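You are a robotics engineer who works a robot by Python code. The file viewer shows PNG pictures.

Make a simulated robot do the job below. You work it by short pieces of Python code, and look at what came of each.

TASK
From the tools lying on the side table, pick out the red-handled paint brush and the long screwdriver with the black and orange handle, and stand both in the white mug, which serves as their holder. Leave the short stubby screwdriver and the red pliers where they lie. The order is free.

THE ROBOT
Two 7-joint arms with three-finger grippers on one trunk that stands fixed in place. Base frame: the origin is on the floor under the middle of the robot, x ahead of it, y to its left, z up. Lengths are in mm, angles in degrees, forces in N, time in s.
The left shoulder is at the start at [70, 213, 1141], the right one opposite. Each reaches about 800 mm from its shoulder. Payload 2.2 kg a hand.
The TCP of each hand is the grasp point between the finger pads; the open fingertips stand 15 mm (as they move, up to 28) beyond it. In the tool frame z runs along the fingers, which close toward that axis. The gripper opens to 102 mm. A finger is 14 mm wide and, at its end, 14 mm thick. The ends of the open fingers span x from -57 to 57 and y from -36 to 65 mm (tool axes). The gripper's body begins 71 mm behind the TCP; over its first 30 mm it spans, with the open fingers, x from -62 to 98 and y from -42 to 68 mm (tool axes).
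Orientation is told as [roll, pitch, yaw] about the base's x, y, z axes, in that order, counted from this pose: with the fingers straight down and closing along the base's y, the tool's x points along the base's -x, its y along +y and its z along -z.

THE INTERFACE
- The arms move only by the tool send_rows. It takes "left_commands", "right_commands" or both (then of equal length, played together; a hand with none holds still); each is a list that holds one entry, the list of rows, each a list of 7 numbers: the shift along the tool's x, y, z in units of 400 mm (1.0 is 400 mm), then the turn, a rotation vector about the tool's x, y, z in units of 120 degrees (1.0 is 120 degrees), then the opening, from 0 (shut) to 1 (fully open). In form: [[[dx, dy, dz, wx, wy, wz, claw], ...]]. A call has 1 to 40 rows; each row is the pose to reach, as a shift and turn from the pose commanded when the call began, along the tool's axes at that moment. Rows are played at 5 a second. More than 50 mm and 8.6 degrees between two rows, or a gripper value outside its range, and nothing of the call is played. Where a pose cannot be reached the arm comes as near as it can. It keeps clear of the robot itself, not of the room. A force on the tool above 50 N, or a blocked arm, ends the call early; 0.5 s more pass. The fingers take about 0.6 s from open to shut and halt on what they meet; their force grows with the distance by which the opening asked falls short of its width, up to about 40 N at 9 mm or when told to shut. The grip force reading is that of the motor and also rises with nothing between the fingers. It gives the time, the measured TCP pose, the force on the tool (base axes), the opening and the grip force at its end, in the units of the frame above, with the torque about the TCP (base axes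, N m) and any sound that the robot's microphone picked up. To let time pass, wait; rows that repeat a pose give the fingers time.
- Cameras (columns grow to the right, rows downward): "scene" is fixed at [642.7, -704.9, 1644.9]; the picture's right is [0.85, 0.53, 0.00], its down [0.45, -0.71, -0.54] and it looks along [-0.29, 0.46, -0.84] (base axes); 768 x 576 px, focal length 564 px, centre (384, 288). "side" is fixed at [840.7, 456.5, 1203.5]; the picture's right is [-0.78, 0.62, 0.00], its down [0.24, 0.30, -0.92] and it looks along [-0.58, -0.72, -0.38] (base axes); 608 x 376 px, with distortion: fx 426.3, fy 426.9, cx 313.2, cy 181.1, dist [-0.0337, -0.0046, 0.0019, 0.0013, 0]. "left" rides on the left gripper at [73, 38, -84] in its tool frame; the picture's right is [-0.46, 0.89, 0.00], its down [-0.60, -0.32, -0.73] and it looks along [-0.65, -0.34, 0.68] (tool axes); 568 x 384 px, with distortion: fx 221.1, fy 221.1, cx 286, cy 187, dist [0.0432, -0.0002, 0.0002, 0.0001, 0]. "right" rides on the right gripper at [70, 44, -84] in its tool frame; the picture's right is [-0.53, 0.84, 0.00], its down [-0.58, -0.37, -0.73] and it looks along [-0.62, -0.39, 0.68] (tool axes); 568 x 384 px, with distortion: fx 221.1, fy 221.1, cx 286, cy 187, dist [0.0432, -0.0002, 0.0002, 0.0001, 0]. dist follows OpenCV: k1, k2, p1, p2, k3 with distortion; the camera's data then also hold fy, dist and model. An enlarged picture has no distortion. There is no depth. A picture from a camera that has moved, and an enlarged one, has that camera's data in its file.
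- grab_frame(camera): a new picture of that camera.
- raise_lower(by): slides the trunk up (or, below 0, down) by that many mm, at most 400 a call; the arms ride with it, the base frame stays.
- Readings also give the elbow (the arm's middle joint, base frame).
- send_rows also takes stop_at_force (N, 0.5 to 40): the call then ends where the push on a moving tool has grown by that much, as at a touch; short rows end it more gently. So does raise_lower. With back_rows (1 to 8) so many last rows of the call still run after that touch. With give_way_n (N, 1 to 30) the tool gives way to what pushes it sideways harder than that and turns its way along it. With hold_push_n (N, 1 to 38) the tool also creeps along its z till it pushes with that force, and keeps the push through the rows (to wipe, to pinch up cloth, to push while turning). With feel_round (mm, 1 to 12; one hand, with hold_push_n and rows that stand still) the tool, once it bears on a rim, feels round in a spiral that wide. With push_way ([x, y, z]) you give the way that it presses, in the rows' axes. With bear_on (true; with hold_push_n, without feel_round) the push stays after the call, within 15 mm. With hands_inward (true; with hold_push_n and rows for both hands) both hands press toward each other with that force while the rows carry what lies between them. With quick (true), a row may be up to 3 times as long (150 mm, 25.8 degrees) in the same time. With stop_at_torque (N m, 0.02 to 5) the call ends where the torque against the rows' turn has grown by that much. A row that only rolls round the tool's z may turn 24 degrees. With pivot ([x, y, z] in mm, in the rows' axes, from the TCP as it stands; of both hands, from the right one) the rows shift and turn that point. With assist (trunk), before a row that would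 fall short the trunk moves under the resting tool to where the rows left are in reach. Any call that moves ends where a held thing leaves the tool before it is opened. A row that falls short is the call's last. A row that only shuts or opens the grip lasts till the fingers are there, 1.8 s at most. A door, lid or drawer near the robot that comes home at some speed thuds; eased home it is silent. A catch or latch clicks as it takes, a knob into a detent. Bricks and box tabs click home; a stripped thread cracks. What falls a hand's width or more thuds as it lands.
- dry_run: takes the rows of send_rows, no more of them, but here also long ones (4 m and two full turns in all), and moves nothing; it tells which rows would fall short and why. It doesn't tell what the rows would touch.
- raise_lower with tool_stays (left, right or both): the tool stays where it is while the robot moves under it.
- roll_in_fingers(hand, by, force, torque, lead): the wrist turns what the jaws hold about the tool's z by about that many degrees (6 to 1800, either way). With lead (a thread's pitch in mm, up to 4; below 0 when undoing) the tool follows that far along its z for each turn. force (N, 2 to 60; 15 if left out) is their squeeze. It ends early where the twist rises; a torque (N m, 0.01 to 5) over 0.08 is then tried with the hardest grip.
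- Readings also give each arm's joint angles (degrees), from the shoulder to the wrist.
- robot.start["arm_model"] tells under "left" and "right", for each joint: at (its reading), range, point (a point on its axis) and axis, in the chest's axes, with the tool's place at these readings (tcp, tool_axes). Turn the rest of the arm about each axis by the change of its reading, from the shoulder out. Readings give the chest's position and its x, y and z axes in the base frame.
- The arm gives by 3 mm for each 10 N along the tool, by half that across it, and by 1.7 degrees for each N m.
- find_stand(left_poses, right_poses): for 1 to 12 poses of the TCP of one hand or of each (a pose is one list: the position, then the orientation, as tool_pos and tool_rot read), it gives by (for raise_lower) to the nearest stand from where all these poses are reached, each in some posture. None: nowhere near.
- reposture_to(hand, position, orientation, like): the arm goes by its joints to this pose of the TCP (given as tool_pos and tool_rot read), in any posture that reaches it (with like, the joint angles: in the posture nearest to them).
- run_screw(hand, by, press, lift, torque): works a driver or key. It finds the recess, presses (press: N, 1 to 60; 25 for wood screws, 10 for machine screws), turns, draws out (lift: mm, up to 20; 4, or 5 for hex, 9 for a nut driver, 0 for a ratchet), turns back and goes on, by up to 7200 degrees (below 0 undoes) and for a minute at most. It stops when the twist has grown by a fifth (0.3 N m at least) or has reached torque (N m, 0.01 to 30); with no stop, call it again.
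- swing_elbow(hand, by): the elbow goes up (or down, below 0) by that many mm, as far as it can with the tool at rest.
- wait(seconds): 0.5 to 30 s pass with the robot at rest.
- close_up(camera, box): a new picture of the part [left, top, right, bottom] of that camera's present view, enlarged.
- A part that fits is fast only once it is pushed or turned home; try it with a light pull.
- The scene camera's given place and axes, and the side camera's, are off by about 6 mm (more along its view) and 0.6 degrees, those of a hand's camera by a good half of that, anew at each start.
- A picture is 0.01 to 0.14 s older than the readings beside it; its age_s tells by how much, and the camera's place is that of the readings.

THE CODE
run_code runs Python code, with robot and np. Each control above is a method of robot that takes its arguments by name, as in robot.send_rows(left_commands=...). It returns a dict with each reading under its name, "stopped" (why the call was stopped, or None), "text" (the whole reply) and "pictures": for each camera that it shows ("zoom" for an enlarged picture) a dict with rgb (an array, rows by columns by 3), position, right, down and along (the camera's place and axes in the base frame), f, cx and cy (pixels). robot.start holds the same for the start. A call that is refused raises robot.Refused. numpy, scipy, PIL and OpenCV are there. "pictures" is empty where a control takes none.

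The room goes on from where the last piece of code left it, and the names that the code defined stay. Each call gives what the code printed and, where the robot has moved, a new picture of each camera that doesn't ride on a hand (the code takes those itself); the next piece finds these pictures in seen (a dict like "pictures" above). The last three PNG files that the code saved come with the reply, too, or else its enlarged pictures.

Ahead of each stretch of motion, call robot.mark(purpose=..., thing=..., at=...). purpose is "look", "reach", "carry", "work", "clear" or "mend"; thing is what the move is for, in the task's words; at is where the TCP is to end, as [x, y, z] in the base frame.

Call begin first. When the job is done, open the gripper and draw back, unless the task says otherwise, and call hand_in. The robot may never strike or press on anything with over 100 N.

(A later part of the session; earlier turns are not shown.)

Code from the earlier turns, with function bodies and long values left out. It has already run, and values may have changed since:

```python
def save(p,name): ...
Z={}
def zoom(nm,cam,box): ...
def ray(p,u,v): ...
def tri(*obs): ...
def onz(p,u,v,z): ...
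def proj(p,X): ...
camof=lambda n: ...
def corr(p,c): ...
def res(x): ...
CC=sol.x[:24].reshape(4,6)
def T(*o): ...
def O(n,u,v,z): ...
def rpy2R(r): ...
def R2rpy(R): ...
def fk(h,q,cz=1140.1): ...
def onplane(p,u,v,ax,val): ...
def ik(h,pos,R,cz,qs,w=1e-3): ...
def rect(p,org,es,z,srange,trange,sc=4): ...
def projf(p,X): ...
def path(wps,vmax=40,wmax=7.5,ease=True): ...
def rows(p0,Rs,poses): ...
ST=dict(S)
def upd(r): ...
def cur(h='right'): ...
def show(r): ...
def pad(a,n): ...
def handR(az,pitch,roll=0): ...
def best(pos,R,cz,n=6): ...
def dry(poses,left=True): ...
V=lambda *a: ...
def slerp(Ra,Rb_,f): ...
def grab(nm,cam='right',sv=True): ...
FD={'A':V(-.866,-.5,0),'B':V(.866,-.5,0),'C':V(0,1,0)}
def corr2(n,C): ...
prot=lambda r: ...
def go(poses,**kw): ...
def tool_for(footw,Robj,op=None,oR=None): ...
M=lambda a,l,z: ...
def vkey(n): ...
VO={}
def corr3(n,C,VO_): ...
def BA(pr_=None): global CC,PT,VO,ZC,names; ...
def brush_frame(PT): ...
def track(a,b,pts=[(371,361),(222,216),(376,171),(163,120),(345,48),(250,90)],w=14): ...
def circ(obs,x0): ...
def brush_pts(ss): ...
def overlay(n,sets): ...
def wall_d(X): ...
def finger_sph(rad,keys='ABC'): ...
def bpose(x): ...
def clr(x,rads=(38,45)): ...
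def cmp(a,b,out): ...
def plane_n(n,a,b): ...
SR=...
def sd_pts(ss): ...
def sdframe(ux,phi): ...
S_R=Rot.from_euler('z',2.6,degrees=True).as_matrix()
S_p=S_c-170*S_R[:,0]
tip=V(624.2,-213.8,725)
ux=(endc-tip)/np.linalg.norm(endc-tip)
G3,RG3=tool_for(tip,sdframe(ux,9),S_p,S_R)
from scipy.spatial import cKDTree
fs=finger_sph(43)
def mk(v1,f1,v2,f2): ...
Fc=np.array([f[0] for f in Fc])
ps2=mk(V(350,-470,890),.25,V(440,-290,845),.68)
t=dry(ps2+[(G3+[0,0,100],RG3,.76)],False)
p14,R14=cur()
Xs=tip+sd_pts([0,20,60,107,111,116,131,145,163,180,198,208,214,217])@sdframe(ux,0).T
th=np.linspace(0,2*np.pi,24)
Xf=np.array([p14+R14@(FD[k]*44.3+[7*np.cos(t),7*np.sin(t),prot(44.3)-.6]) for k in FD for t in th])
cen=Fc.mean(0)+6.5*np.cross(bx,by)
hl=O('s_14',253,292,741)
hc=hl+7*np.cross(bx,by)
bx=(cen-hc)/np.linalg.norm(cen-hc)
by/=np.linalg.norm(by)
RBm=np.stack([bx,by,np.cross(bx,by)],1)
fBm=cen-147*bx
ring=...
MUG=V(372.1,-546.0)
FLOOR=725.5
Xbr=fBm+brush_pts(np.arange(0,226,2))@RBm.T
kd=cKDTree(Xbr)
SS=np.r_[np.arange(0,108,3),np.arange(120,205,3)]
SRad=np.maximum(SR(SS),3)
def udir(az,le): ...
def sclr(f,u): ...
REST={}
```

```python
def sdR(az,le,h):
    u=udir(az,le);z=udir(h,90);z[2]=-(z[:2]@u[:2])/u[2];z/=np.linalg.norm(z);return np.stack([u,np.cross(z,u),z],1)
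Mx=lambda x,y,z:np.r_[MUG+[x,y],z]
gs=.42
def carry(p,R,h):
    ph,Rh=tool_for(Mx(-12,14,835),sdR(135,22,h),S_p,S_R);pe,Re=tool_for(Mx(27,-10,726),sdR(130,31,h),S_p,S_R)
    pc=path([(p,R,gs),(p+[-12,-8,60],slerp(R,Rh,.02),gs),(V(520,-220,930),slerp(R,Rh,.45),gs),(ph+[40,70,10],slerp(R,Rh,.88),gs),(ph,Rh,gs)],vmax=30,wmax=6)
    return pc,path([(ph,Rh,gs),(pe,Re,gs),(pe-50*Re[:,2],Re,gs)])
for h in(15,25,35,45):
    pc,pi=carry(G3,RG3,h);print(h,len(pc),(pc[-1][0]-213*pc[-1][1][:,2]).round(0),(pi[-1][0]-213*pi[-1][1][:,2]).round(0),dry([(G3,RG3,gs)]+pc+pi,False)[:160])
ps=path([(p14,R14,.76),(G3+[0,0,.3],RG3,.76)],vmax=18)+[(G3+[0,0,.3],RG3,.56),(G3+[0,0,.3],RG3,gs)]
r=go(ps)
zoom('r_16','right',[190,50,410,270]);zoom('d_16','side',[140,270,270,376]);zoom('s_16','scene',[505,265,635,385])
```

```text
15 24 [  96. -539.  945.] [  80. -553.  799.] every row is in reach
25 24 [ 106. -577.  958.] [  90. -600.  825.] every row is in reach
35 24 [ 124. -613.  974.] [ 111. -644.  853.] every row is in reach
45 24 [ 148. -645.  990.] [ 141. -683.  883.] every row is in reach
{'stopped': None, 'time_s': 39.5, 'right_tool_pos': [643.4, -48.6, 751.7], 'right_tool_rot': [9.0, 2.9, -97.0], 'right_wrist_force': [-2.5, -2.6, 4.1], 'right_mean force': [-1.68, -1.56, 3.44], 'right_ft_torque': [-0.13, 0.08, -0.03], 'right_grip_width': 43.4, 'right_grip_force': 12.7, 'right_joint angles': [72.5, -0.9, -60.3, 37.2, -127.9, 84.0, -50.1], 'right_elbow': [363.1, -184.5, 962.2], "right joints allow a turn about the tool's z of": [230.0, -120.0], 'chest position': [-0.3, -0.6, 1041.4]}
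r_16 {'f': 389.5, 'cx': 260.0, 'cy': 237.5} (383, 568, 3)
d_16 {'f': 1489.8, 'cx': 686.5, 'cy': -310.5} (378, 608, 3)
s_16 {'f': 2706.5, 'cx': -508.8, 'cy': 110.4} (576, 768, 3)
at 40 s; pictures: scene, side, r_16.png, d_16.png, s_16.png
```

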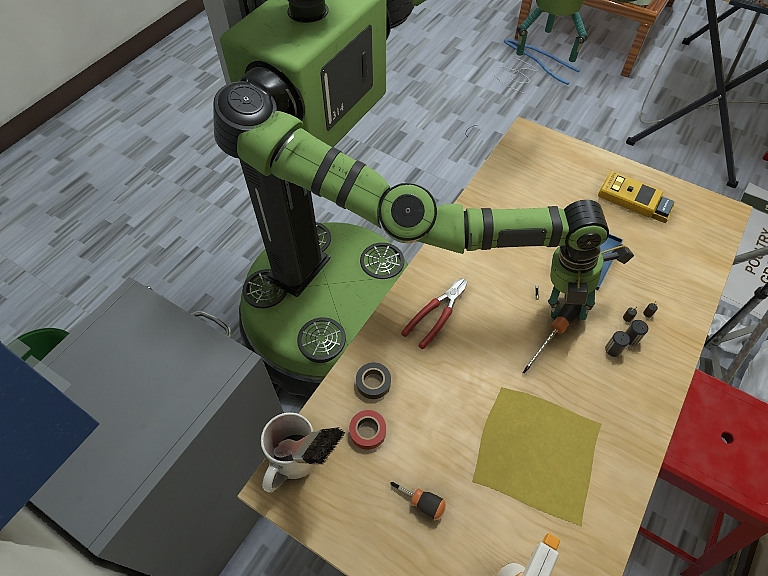

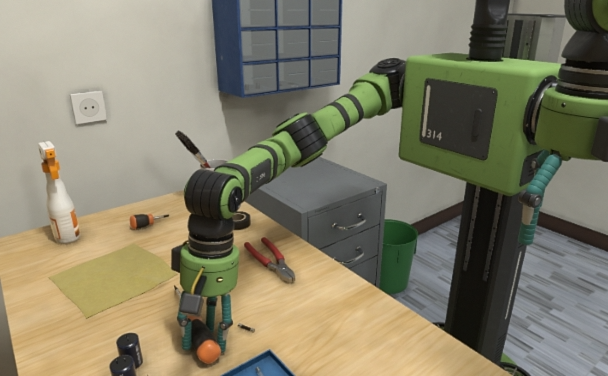

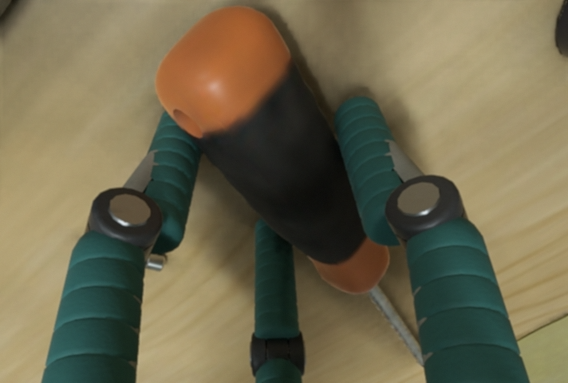

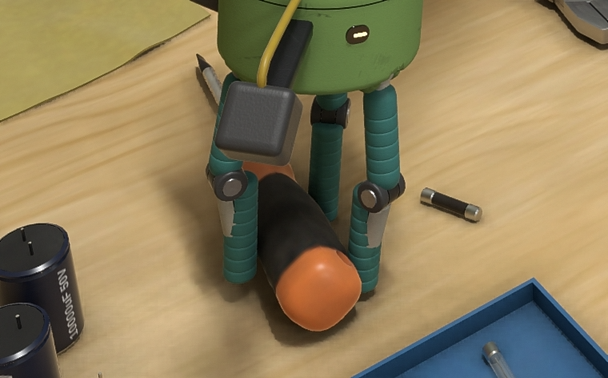

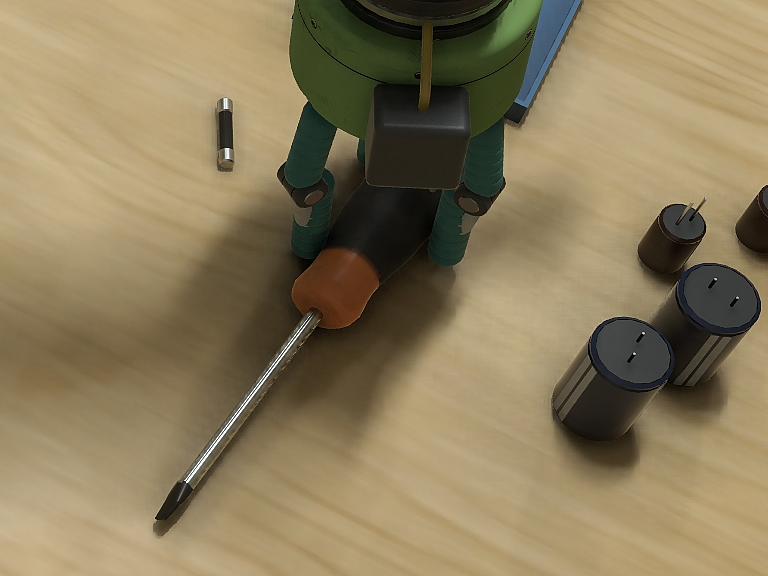

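```python
gs=.388
p16,R16=cur()
pe,Re=tool_for(Mx(27,-10,726),sdR(130,31,25),S_p,S_R)
robot.mark(purpose='carry',thing='long screwdriver with the black and orange handle',at=[float(x) for x in pe])
r=go([(p16+[0,0,1],R16,gs)]+path([(p16+[0,0,1],R16,gs),(p16+[-8,-4,40],R16,gs)],vmax=18))
zoom('r_17','right',[190,50,410,270]);zoom('d_17','side',[140,250,270,356]);zoom('s_17','scene',[505,265,635,385])
```

```text
{'stopped': None, 'time_s': 41.2, 'right_tool_pos': [636.4, -52.7, 791.0], 'right_tool_rot': [9.1, 3.5, -97.1], 'right_wrist_force': [0.3, 0.2, -1.3], 'right_ft_torque': [0.04, 0.02, 0.01], 'right_grip_width': 43.5, 'right_grip_force': 22.2, 'right_joint angles': [73.8, 3.7, -59.3, 47.7, -125.9, 90.4, -46.2], 'right_elbow': [364.8, -207.7, 969.3], "right joints allow a turn about the tool's z of": [230.0, -130.0], 'chest position': [-0.7, 0.1, 1040.4]}
r_17 {'f': 389.5, 'cx': 260.0, 'cy': 237.5} (383, 568, 3)
d_17 {'f': 1495.8, 'cx': 687.5, 'cy': -241.5} (378, 608, 3)
s_17 {'f': 2706.5, 'cx': -508.8, 'cy': 110.4} (576, 768, 3)
at 41 s; pictures: scene, side, r_17.png, d_17.png, s_17.png
```

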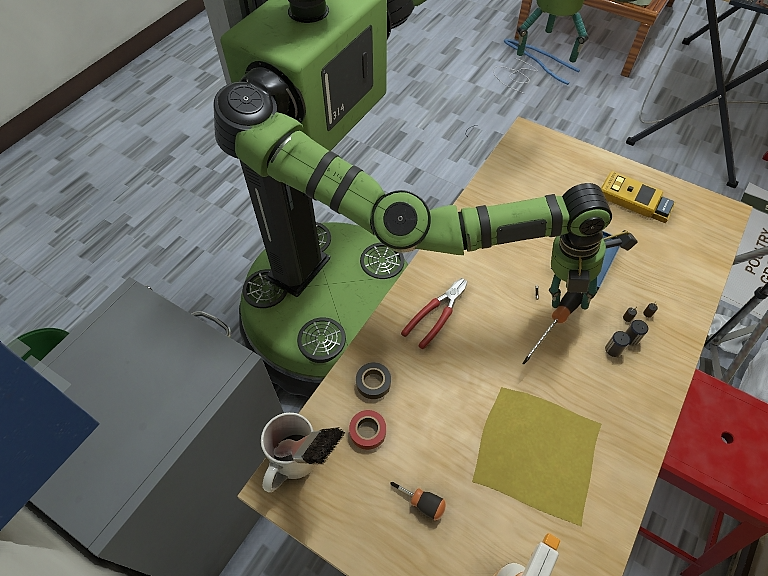

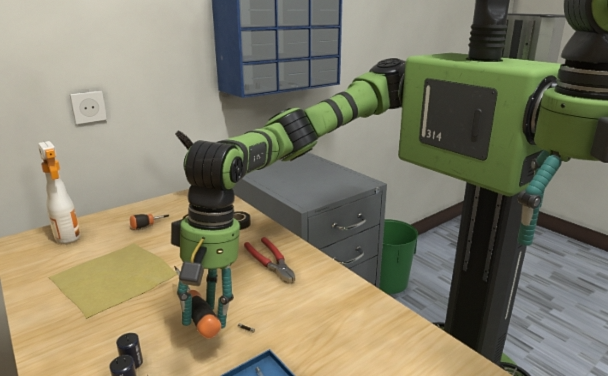

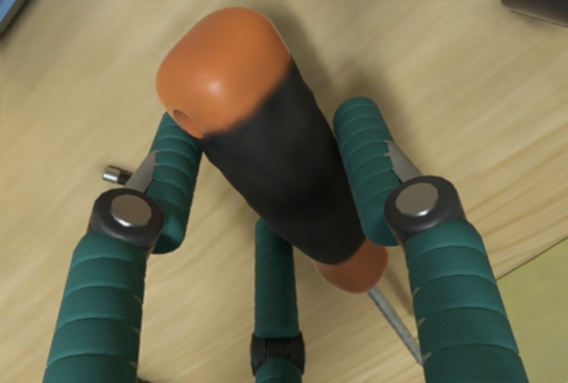

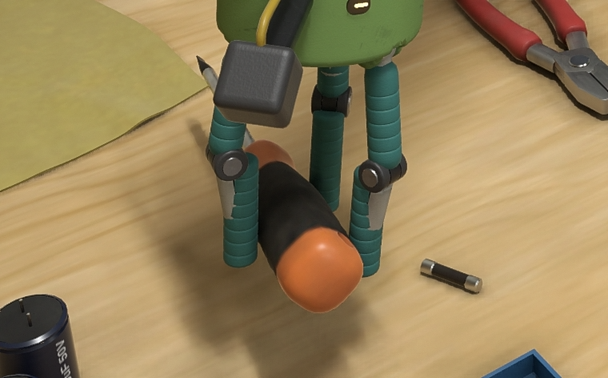

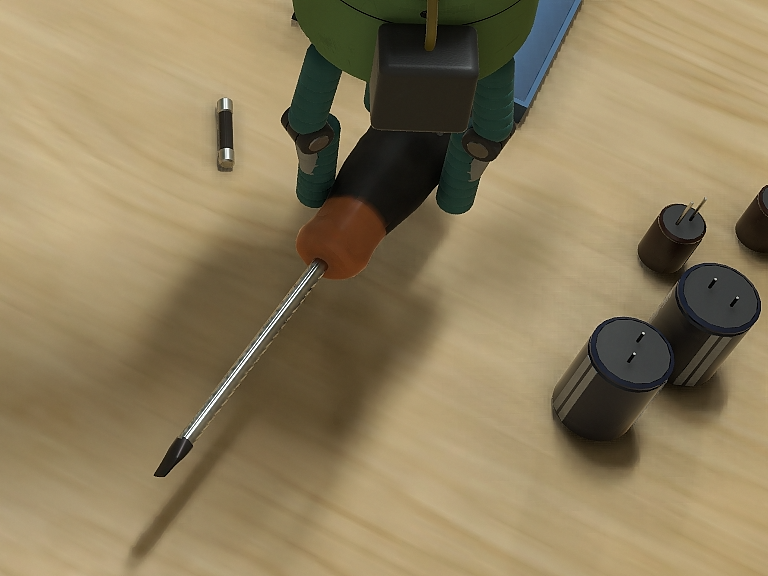

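```python
ZC={n:corr3(n,CC,VO) for n in Z}
p17,R17=cur()
t17,e=T(('s_17',158,476),('d_17',197,57));e17,e2=T(('d_17',319,270),('r_17',222,70));print(R17.T@(t17-p17),e,R17.T@(e17-p17),e2,S_p)
t16,e=T(('s_16',159,519),('d_16',196,54));print(R16.T@(t16-p16),e)
S_p=(R17.T@(t17-p17)+R16.T@(t16-p16))/2;x=V(0,6.5,16.5)-S_p;x/=np.linalg.norm(x);y=np.cross([0,0,1],x);y/=np.linalg.norm(y);S_R=np.stack([x,y,np.cross(x,y)],1);print(S_p,S_R.round(3))
H=25
ph,Rh=tool_for(Mx(-12,16,835),sdR(135,22,H),S_p,S_R);pe,Re=tool_for(Mx(27,-10,726),sdR(130,31,H),S_p,S_R)
pc=path([(p17,R17,gs),(V(540,-180,895),slerp(R17,Rh,.33),gs),(ph+[50,80,8],slerp(R17,Rh,.86),gs),(ph,Rh,gs)],vmax=28,wmax=5.5)
fs=finger_sph(29)
def chk(p,R,fs=fs):
    f=p+R@S_p;u=R@S_R[:,0];X=f+SS[:,None]*u;F=p+fs[:,:3]@R.T
    return np.round([(wall_d(X)-SRad).min(),(kd.query(X)[0]-SRad).min(),(wall_d(F)-fs[:,3]).min(),(kd.query(F)[0]-fs[:,3]).min()],1)
for p,R,_ in pc[::2]+pc[-1:]:print(p.round(0),(p+R@S_p).round(0),(p-213*R[:,2]).round(0),chk(p,R))
t=dry(pc+path([(ph,Rh,gs),(pe,Re,gs),(pe-50*Re[:,2],Re,gs)]),False);print(len(pc),t)
if t.startswith('every') and min(chk(p,R).min() for p,R,_ in pc)>12:
    r=go(pc)
    zoom('r_18','right',[190,50,410,270]);grab('r18');zoom('d_18','side',[160,70,310,210]);zoom('s_18','scene',[190,330,370,500])
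```

```text
[-168.39028165    3.63422446   16.5322551 ] [0.8, 0.8] [37.84476093  7.92151882 13.86086612] [0.4, 0.4] [-169.82499686   -0.71170798   17.        ]
[-168.06984486    3.58368105   15.16260129] [1.0, 1.0]
[-168.23006326    3.60895276   15.8474282 ] [[ 1.    -0.017 -0.004]
 [ 0.017  1.    -0.   ]
 [ 0.004  0.     1.   ]]
[631. -60. 798.] [ 616. -225.  768.] [ 592.  -73. 1007.] [360.9 358.  463.9 448.4]
[608. -91. 827.] [ 592. -252.  780.] [ 549. -123. 1029.] [324.6 320.8 425.  402.5]
[ 581. -127.  858.] [ 566. -281.  792.] [ 500. -178. 1048.] [285.4 281.1 381.1 353.9]
[ 553. -164.  885.] [ 539. -310.  801.] [ 450. -231. 1059.] [246.7 242.9 337.7 308.2]
[ 522. -202.  908.] [ 512. -337.  808.] [ 400. -282. 1063.] [208.4 206.2 296.8 266.8]
[ 490. -239.  931.] [ 486. -363.  817.] [ 351. -330. 1064.] [172.9 172.1 262.4 233.4]
[ 457. -276.  953.] [ 461. -387.  826.] [ 302. -374. 1061.] [140.3 140.6 234.7 208.2]
[ 423. -314.  972.] [ 437. -411.  835.] [ 255. -417. 1052.] [109.8 111.1 211.6 183.8]
[ 389. -353.  987.] [ 415. -436.  842.] [ 211. -458. 1038.] [ 80.6  83.8 190.2 163.9]
[ 356. -396.  994.] [ 394. -464.  844.] [ 171. -498. 1016.] [ 52.   59.2 171.3 152.7]
[ 326. -441.  993.] [ 376. -496.  841.] [ 136. -537.  988.] [ 26.7  41.6 153.8 143.4]
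[ 303. -479.  988.] [ 363. -524.  836.] [ 112. -570.  962.] [ 22.8  36.  142.2 142.7]
[ 298. -487.  986.] [ 360. -530.  835.] [ 107. -576.  956.] [ 23.8  35.8 140.3 142.6]
24 every row is in reach
{'stopped': None, 'time_s': 46.5, 'right_tool_pos': [298.5, -487.1, 985.8], 'right_tool_rot': [110.2, 66.7, -45.8], 'right_wrist_force': [0.7, 0.2, -2.3], 'right_ft_torque': [0.02, 0.02, 0.01], 'right_grip_width': 43.5, 'right_grip_force': 21.4, 'right_joint angles': [-16.0, 27.1, 78.4, 111.1, -59.0, 81.1, -71.5], 'right_elbow': [4.6, -375.0, 793.2], "right joints allow a turn about the tool's z of": [280.0, -110.0], 'chest position': [-0.8, -0.0, 1040.1]}
r_18 {'f': 389.5, 'cx': 260.0, 'cy': 237.5} (383, 568, 3)
d_18 {'f': 1142.1, 'cx': 515.3, 'cy': 300.2} (378, 608, 3)
s_18 {'f': 1910.5, 'cx': 736.4, 'cy': -142.3} (576, 768, 3)
at 47 s; pictures: scene, side, r18.png, d_18.png, s_18.png
```

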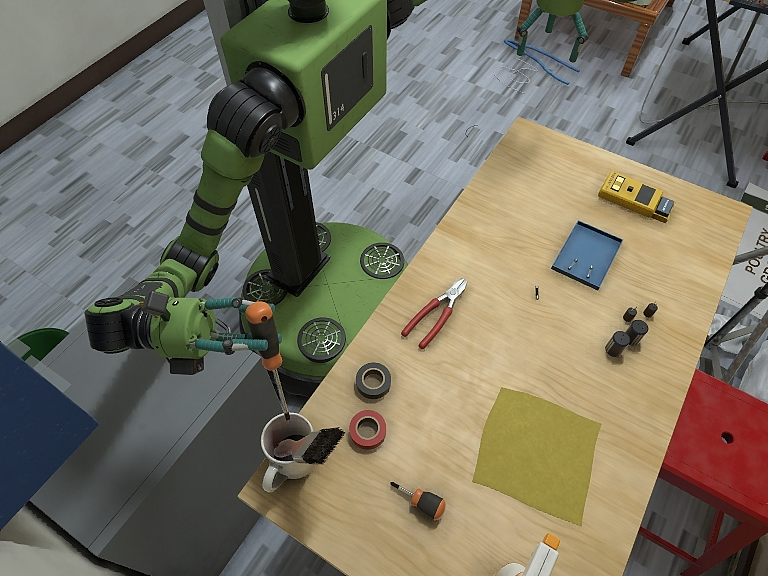

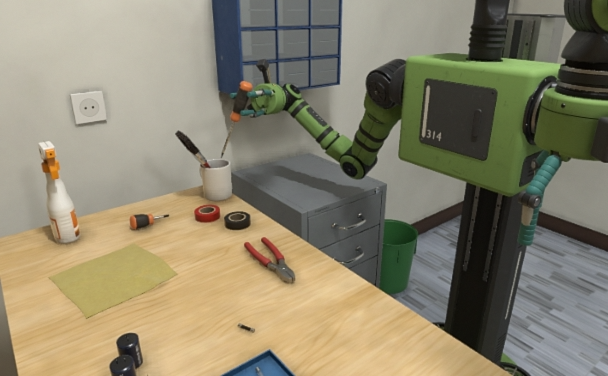

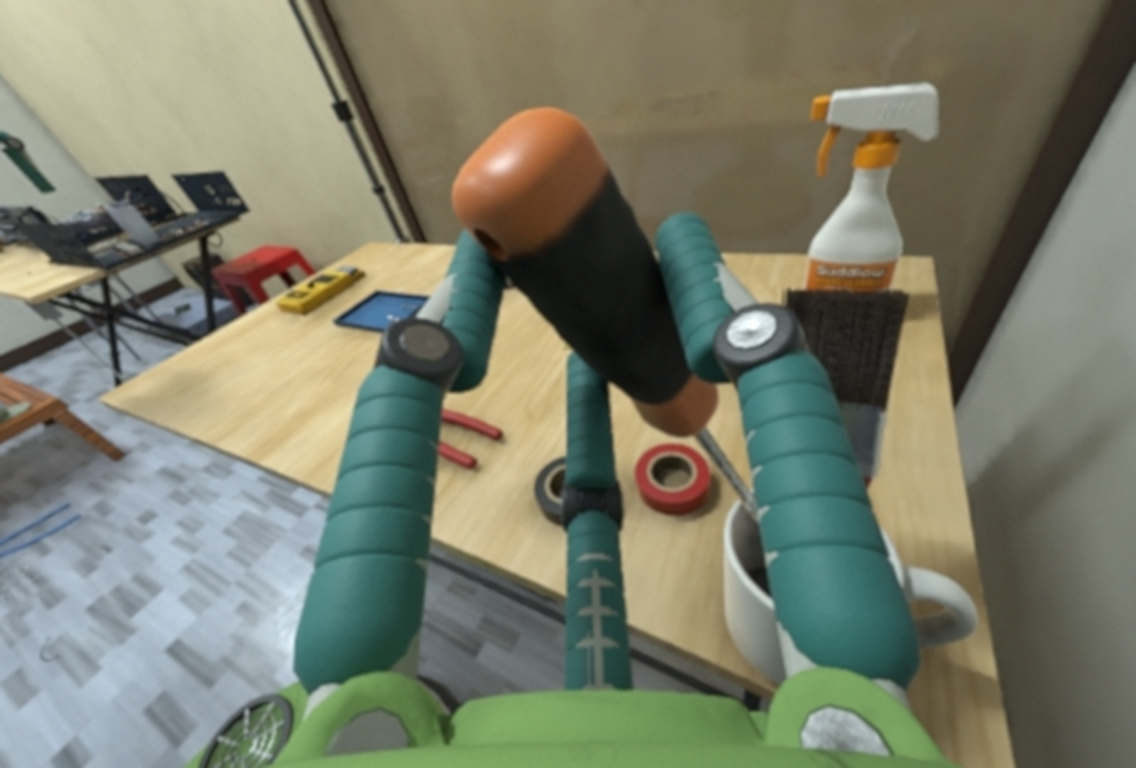

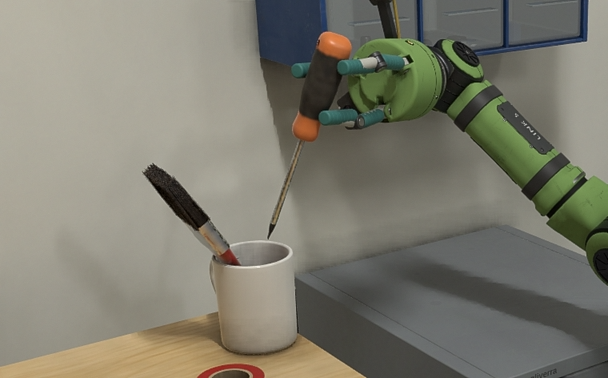

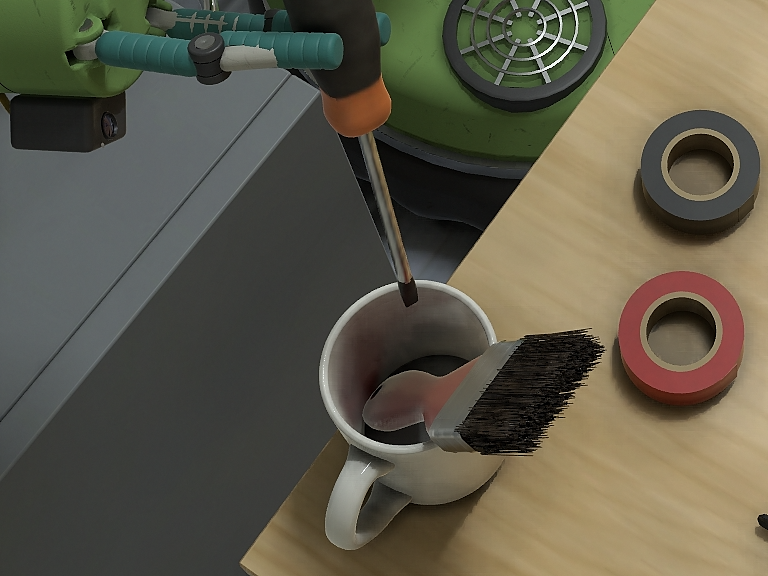

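```python
ZC={n:corr3(n,CC,VO) for n in Z}
p18,R18=cur()
t18,e=T(('s_18',412,304),('d_18',268,239));print(t18,e,p18+R18@S_p,R18.T@(t18-p18))
j18,e=T(('s_18',362,118),('d_18',303,139));print(j18,e,p18+R18@(S_p+109*S_R[:,0]))
print('mug',T(('s_18',409,367),('d_18',252,254.5)),MUG)
print('grey cab',T(('scene0',264,357),('side0',303,212)),T(('scene0',134,279),('side0',386,183)))
wp=[(Mx(3,16,785),sdR(138,24,H)),(Mx(18,4,748),sdR(137,28,H)),(Mx(24,-3,734),sdR(136,30,H))]
W=[tool_for(a,b,S_p,S_R)+(gs,) for a,b in wp]
ps=path([(p18,R18,gs)]+W,vmax=14,wmax=3)
pe,Re=tool_for(Mx(28,-7,725),sdR(135,31,H),S_p,S_R)
q=np.array(ST['right_joint angles'])
for p,R,_ in ps+[(pe,Re,gs)]:
    q,e=ik('right',p,R,1040,q);pts=fk('right',q,1040)[2];print((p+R@S_p-np.r_[MUG,0]).round(0),chk(p,R),pts[3].round(0),pts[4].round(0),pts[5].round(0))
print(sclr(pe+Re@S_p,Re@S_R[:,0]),chk(pe,Re,finger_sph(40)))
```

```text
[ 363.5 -527.9  833.2] [0.6, 0.6] [ 360.33275525 -531.13838074  834.79387064] [-169.64903893    1.35579768   19.84352291]
[ 333.2 -498.3  934.7] [0.9, 0.9] [ 331.31925842 -501.66167792  935.64197917]
mug (array([ 373. , -547.3,  813.5]), [0.4, 0.4]) [ 372.1 -546. ]
grey cab (array([ 185.3, -413.1,  664.3]), [3.4, 3.4]) (array([-160.6, -415.4,  664.5]), [2.7, 2.7])
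[-11.  16. 830.] [ 20.9  32.3 135.  139.4] [   5. -373.  791.] [  36. -453.  829.] [ 108. -578.  951.]
[ -8.  16. 821.] [ 16.   26.5 125.7 133.6] [   7. -367.  786.] [  37. -448.  822.] [ 110. -577.  940.]
[ -5.  17. 809.] [ 12.2  19.2 114.  126.3] [   8. -359.  782.] [  39. -442.  813.] [ 112. -576.  925.]
[ -1.  17. 797.] [  9.8  12.  102.4 119. ] [  11. -352.  777.] [  42. -436.  805.] [ 115. -575.  911.]
[  3.  16. 786.] [  7.    6.2  90.9 111.5] [  13. -346.  774.] [  44. -431.  798.] [ 117. -575.  897.]
[  7.  14. 775.] [  5.1   4.1  79.4 103.8] [  16. -340.  770.] [  47. -427.  790.] [ 119. -575.  883.]
[ 11.  11. 764.] [ 4.5  3.8 67.9 95.7] [  19. -336.  768.] [  50. -423.  784.] [ 122. -576.  869.]
[ 15.   7. 754.] [ 4.   4.  56.5 87.5] [  23. -333.  766.] [  53. -421.  778.] [ 125. -577.  856.]
[ 20.   2. 744.] [ 3.1  3.9 45.9 80.2] [  26. -330.  764.] [  56. -418.  772.] [ 127. -579.  842.]
[ 23.  -1. 737.] [ 2.4  3.6 39.1 75.6] [  29. -329.  763.] [  58. -417.  768.] [ 129. -580.  834.]
[ 24.  -3. 734.] [ 2.1  3.5 36.  73.3] [  30. -328.  762.] [  59. -417.  766.] [ 130. -581.  829.]
[ 28.  -7. 725.] [ 0.4  3.9 28.2 67.2] [  33. -327.  762.] [  62. -416.  762.] [ 133. -582.  819.]
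(np.float64(2.5496242570400103), np.float64(0.4141847974554085), np.float64(3.9486733203116984)) [ 0.4  3.9 25.3 65.7]
at 47 s; pictures: none, as the robot has not moved
```

```python
MUG=V(372.5,-546.5)
S_p=R18.T@(t18-p18);x=R18.T@(j18-t18);x/=np.linalg.norm(x);y=np.cross([0,0,1],x);y/=np.linalg.norm(y);S_R=np.stack([x,y,np.cross(x,y)],1);print(S_p+170*x)
wp=[(Mx(0,17.5,785),sdR(140,21,H)),(Mx(15,8,750),sdR(140,24.5,H)),(Mx(23,0,734),sdR(139,27.5,H))]
W=[tool_for(a,b,S_p,S_R)+(gs,) for a,b in wp]
ps=path([(p18,R18,gs)]+W,vmax=14,wmax=3)
pe,Re=tool_for(Mx(27,-4,725),sdR(138,29,H),S_p,S_R)
for p,R,_ in ps+[(pe,Re,gs)]:print((p+R@S_p-np.r_[MUG,0]).round(0),chk(p,R))
t=dry(ps+[(pe,Re,gs)],False);print(t)
if t.startswith('every') and min(chk(p,R).min() for p,R,_ in ps)>3.3:
    robot.mark(purpose='carry',thing='long screwdriver with the black and orange handle',at=[float(x) for x in pe])
    r=go(ps)
    zoom('s_19','scene',[225,385,385,505]);zoom('d_19','side',[160,110,270,210]);cmp('s_14','s_19','c1.png');cmp('d_13','d_19','c2.png');zoom('r_19','right',[260,130,500,340])
```

```text
[ 0.33157274  3.75837329 18.93837835]
[ -8.  19. 828.] [ 17.8  30.1 134.8 138.7]
[ -6.  19. 817.] [ 12.6  24.6 124.6 131.7]
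[ -4.  19. 803.] [  9.1  17.5 111.8 123. ]
[ -1.  18. 790.] [  7.2  10.2  99.1 114.4]
[  2.  16. 778.] [  5.6   4.6  86.4 105.6]
[  7.  14. 766.] [ 5.2  3.8 73.6 96.7]
[ 13.  10. 755.] [ 5.   4.4 60.9 87.8]
[ 18.   6. 744.] [ 4.5  4.4 48.9 79.5]
[ 21.   2. 737.] [ 4.1  3.9 41.3 74.8]
[ 23.   0. 734.] [ 3.9  3.6 37.7 72.3]
[ 27.  -4. 725.] [ 2.1  3.8 29.6 66.5]
every row is in reach
{'stopped': None, 'time_s': 49.0, 'right_tool_pos': [318.9, -498.4, 879.7], 'right_tool_rot': [115.4, 62.1, -42.4], 'right_wrist_force': [0.0, 0.0, -0.9], 'right_ft_torque': [0.01, -0.02, 0.01], 'right_grip_width': 43.5, 'right_grip_force': 21.2, 'right_joint angles': [-11.0, 18.6, 71.8, 96.7, -61.6, 86.7, -95.7], 'right_elbow': [25.8, -334.4, 770.1], "right joints allow a turn about the tool's z of": [320.0, -80.0], 'chest position': [-0.7, 0.1, 1040.1]}
s_19 {'f': 2706.5, 'cx': 763.2, 'cy': -465.6} (576, 768, 3)
d_19 {'f': 1601.8, 'cx': 675.0, 'cy': 269.1} (378, 608, 3)
r_19 {'f': 409.6, 'cx': 117.3, 'cy': 105.1} (383, 568, 3)
at 49 s; pictures: scene, side, c1.png, c2.png, r_19.png
```

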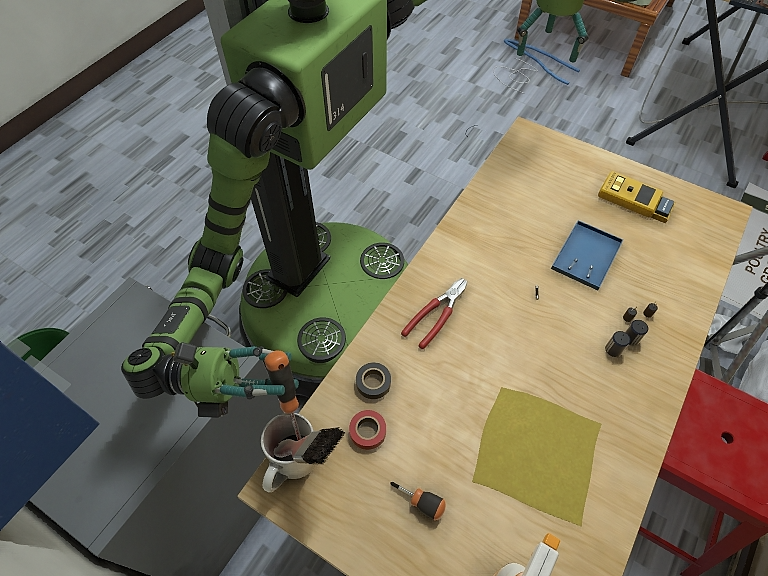

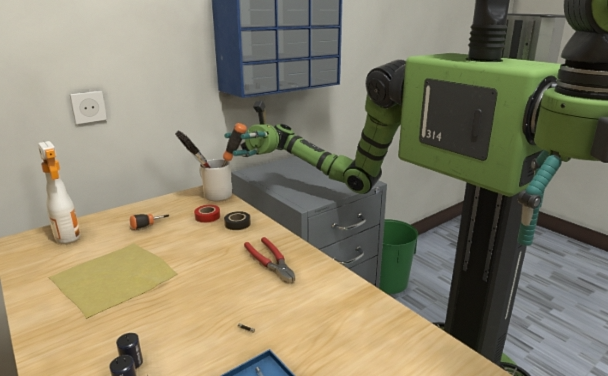

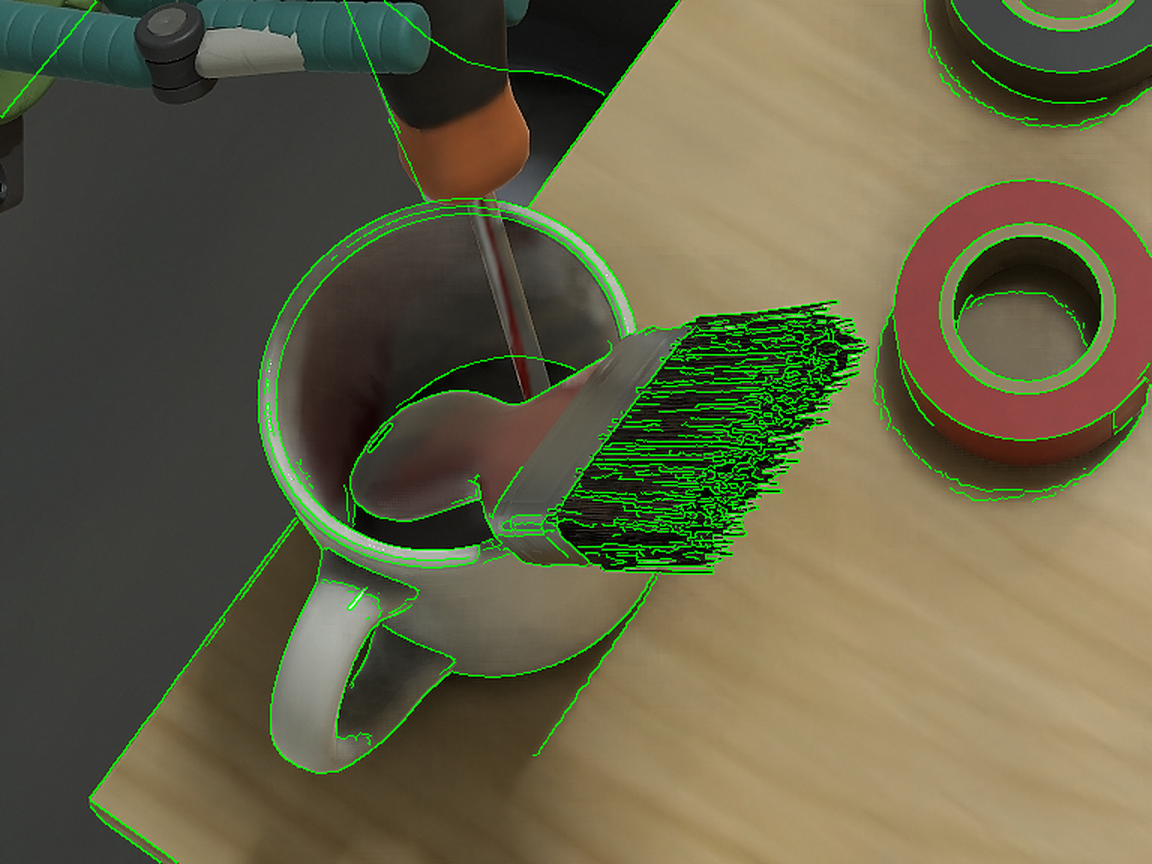

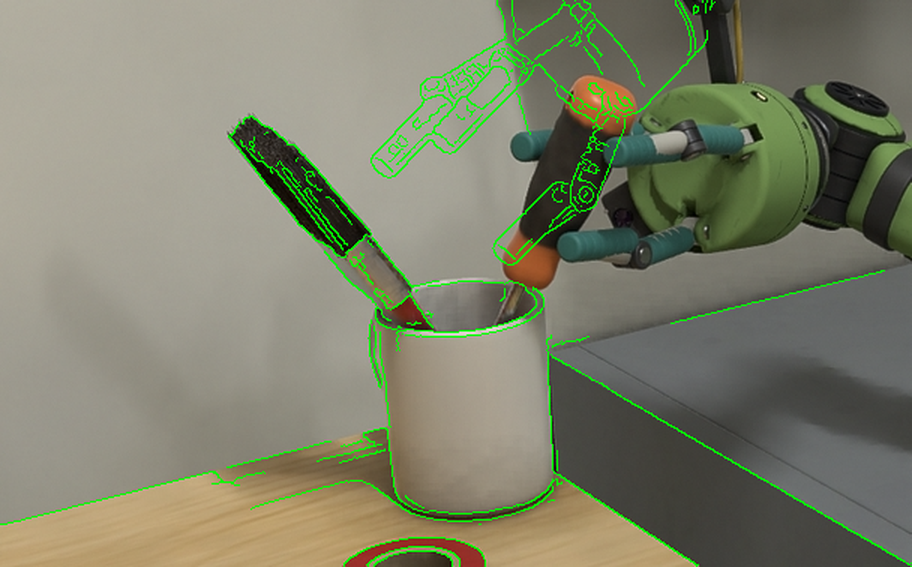

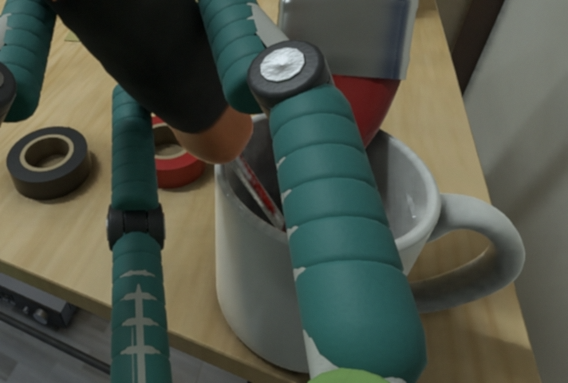

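```python
p19,R19=cur();print(p19+R19@S_p-np.r_[MUG,0])
pe,Re=tool_for(Mx(27.5,-4.5,723),sdR(138,29,H),S_p,S_R);print(chk(pe,Re))
r=go([(p19+(pe-p19)*f,slerp(R19,Re,f),gs) for f in np.linspace(0,1,7)[1:]],stop_at_force=2.0)
p20,R20=cur();print(p20+R20@S_p-np.r_[MUG,0],chk(p20,R20))
zoom('s_20','scene',[225,385,385,505]);zoom('d_20','side',[160,110,270,210]);cmp('s_14','s_20','c1.png');zoom('r_20','right',[260,130,500,340])
```

```text
[ 23.07052628   1.57678903 734.32592651]
[ 1.4  4.  28.2 65.4]
{'stopped': "stopped in row 6 (right hand): the force on the tool changed by as much as was asked; the commanded pose now lies on the row's line, as far along as the tool got", 'time_s': 50.9, 'right_tool_pos': [321.2, -500.1, 869.1], 'right_tool_rot': [115.7, 60.6, -42.6], 'right_wrist_force': [0.5, 0.3, -0.1], 'right_ft_torque': [-0.04, -0.03, 0.02], 'right_grip_width': 43.5, 'right_grip_force': 21.6, 'right_joint angles': [-10.2, 18.1, 71.3, 94.3, -61.7, 87.5, -99.5], 'right_elbow': [32.1, -334.7, 765.6], "right joints allow a turn about the tool's z of": [320.0, -80.0], 'chest position': [-0.8, 0.2, 1040.1]}
[ 28.01013309  -3.03713994 726.12352646] [ 2.5  4.6 29.7 66.4]
s_20 {'f': 2706.5, 'cx': 763.2, 'cy': -465.6} (576, 768, 3)
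d_20 {'f': 1601.8, 'cx': 675.0, 'cy': 269.1} (378, 608, 3)
r_20 {'f': 409.6, 'cx': 117.3, 'cy': 105.1} (383, 568, 3)
at 51 s; pictures: scene, side, d_20.png, c1.png, r_20.png
```

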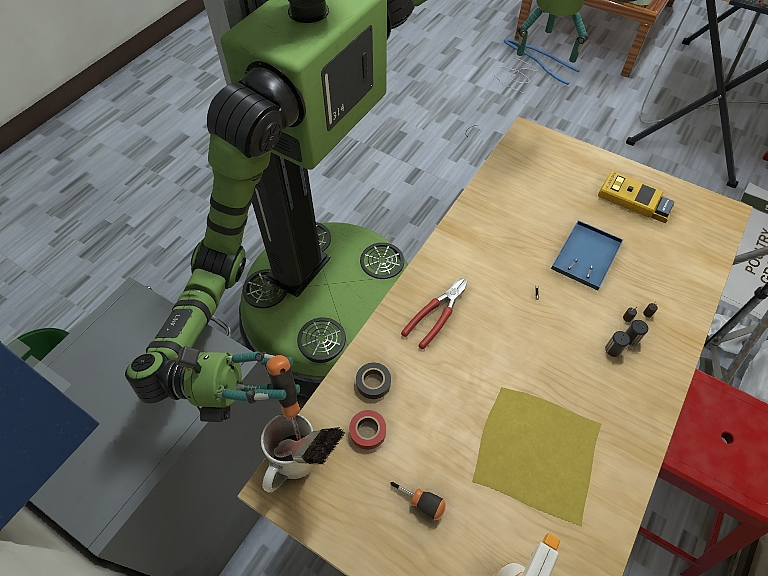

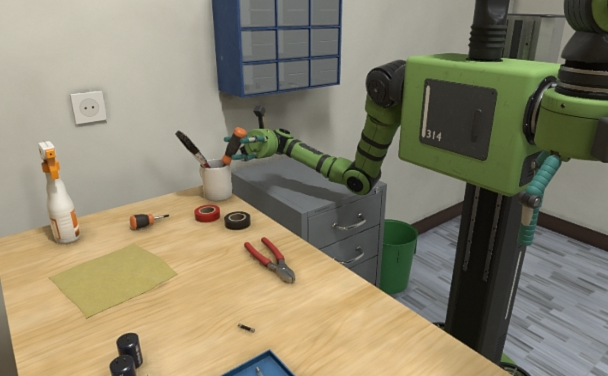

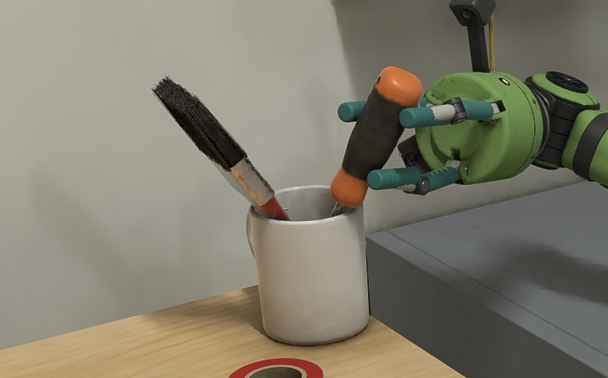

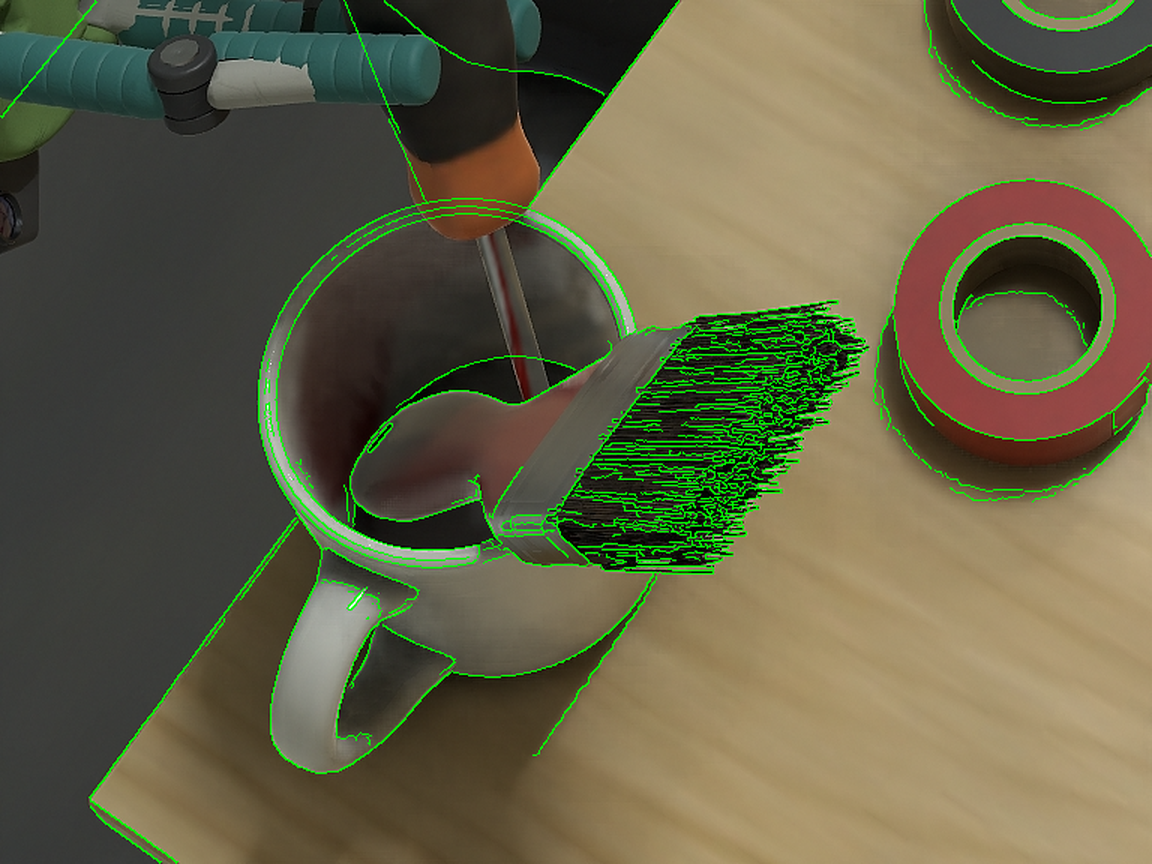

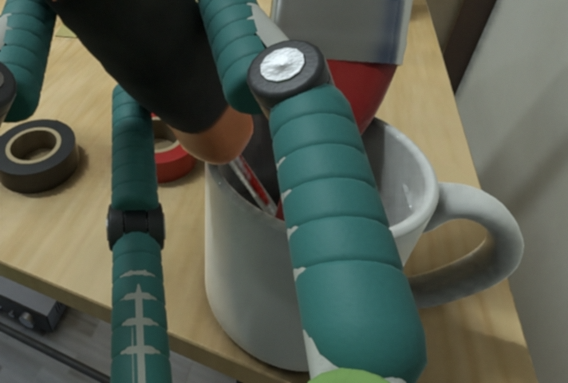

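```python
print([chk(p20,R20,finger_sph(x)) for x in(40,52,58)])
pw=p20-70*R20[:,2]
robot.mark(purpose='clear',thing='long screwdriver with the black and orange handle',at=[float(x) for x in pw])
r=go([(p20,R20,x) for x in(.5,.63,.78,.95)])
zoom('s_21','scene',[210,345,390,500]);zoom('d_21','side',[160,110,270,210]);zoom('r_21','right',[170,40,500,340])
```

```text
[array([ 2.5,  4.6, 26.1, 64.5]), array([ 2.5,  4.6, 21.3, 64.4]), array([ 2.5,  4.6, 20.4, 62.6])]
{'stopped': None, 'time_s': 52.7, 'right_tool_pos': [321.2, -500.1, 869.2], 'right_tool_rot': [115.7, 60.6, -42.6], 'right_wrist_force': [0.3, 0.3, 0.5], 'right_mean force': [0.0, 0.08, -0.05], 'right_ft_torque': [-0.02, 0.01, 0.02], 'right_grip_width': 94.7, 'right_grip_force': 0.1, 'right_joint angles': [-10.2, 18.1, 71.3, 94.3, -61.7, 87.5, -99.5], 'right_elbow': [31.4, -334.6, 765.8], "right joints allow a turn about the tool's z of": [320.0, -80.0], 'chest position': [-0.8, 0.2, 1040.1]}
s_21 {'f': 2095.4, 'cx': 696.2, 'cy': -211.8} (576, 768, 3)
d_21 {'f': 1601.8, 'cx': 675.0, 'cy': 269.1} (378, 608, 3)
r_21 {'f': 288.1, 'cx': 224.2, 'cy': 187.8} (383, 568, 3)
at 53 s; pictures: scene, side, s_21.png, d_21.png, r_21.png
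```

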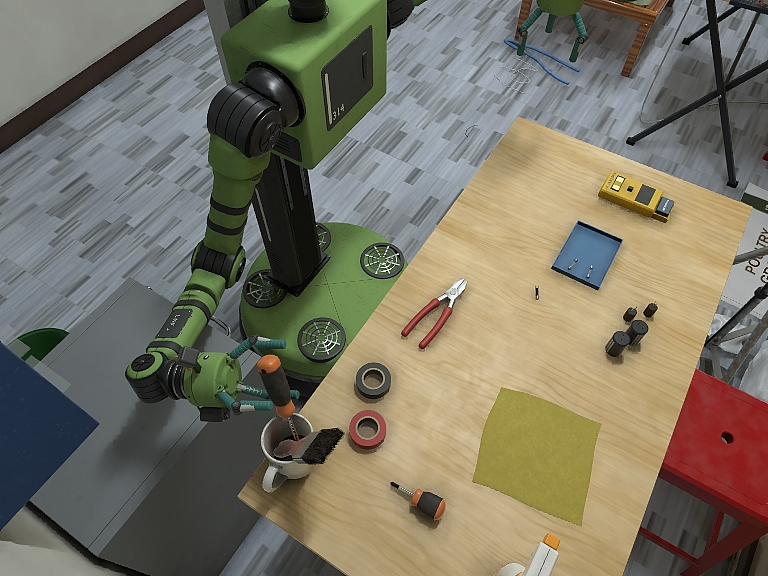

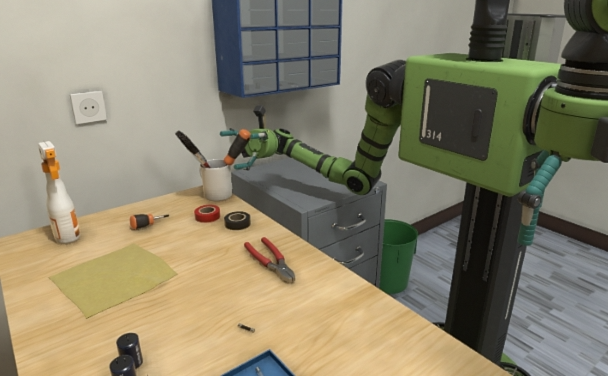

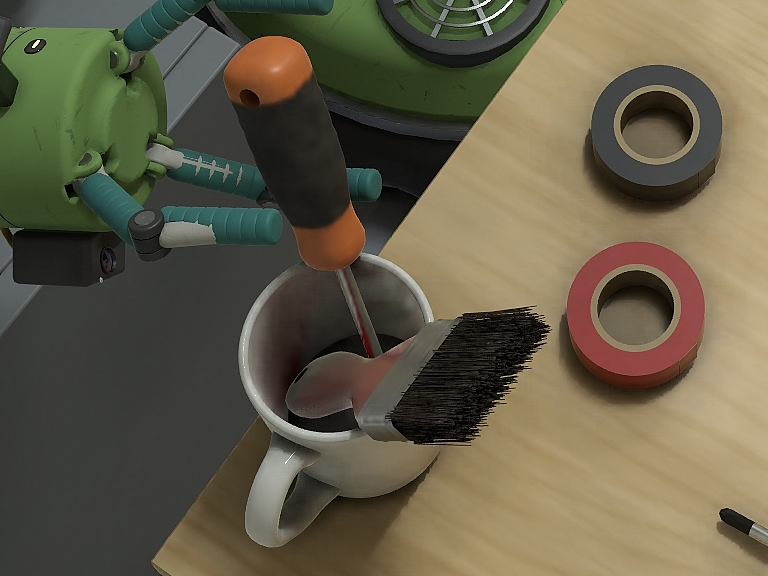

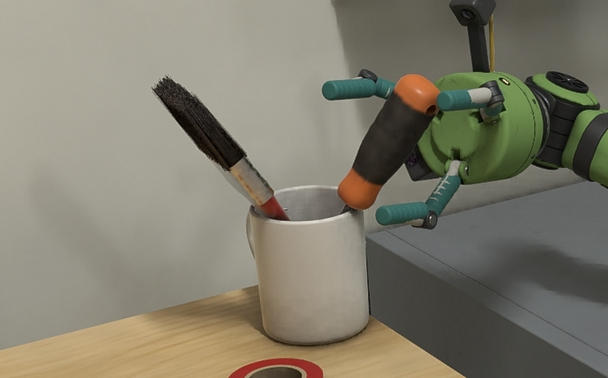

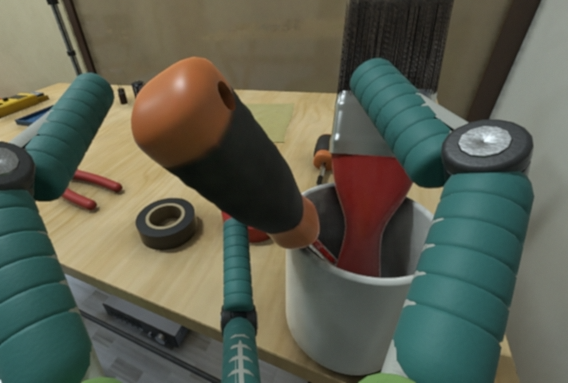

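```python
ZC={n:corr3(n,CC,VO) for n in Z}
p21,R21=cur()
top,e1=T(('s_21',268,72),('d_21',416,95),('r_21',183,111));nk,e2=T(('s_21',331,240),('d_21',357,192),('r_21',294,222));u=(top-nk)/np.linalg.norm(top-nk)
ft=nk-117*u;print(top,e1,nk,e2,'lean',np.degrees(np.arccos(u[2])),'tip',ft-np.r_[MUG,0])
kd2=cKDTree(ft+sd_pts(np.arange(0,217,2))@sdframe(u,0).T)
p_a=p21-55*R21[:,2]+[0,0,4];pw=p21-100*R21[:,2]+[0,22,35]
ps=path([(p21,R21,.95),(p_a,R21,1),(pw,R21,1)],vmax=22)
fs=finger_sph(56)
c=[(kd2.query(p+fs[:,:3]@R.T)[0]-fs[:,3]).min().round(1) for p,R,_ in [(p21,R21,1)]+ps];print(np.array(c),pw,pw-213*R21[:,2])
t=dry(ps,False);print(t)
if t.startswith('every') and min(c)>1.5:
    robot.mark(purpose='clear',thing='long screwdriver with the black and orange handle',at=[float(x) for x in pw])
    r=go(ps);print('heard' in r['text'])
    zoom('s_22','scene',[210,345,390,500]);zoom('d_22','side',[160,110,270,210]);cmp('s_21','s_22','c1.png')
```

```text
[ 310.2 -489.8  896.3] [0.9, 1.4, 0.7] [ 347.9 -516.2  826.4] [0.9, 0.4, 0.7] lean 33.362216541770174 tip [ 28.104304    -6.60699272 728.68034881]
[ 9.8  8.1  8.5 20.3 38.5 52.9 57.6 59.9] [ 232.39779361 -518.85498069  882.91151276] [  43.24909399 -605.66308956  837.56703493]
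every row is in reach
{'stopped': None, 'time_s': 54.6, 'right_tool_pos': [231.0, -518.1, 883.8], 'right_tool_rot': [115.5, 60.6, -42.8], 'right_wrist_force': [0.4, -0.3, 0.0], 'right_ft_torque': [0.0, 0.0, -0.03], 'right_grip_width': 99.0, 'right_grip_force': 0.0, 'right_joint angles': [-19.1, 18.8, 82.6, 92.9, -52.8, 95.4, -97.5], 'right_elbow': [-19.1, -334.9, 778.6], "right joints allow a turn about the tool's z of": [310.0, -80.0], 'chest position': [-0.9, 0.3, 1040.1]}
False
s_22 {'f': 2095.4, 'cx': 696.2, 'cy': -211.8} (576, 768, 3)
d_22 {'f': 1601.8, 'cx': 675.0, 'cy': 269.1} (378, 608, 3)
at 55 s; pictures: scene, side, s_22.png, d_22.png, c1.png
```

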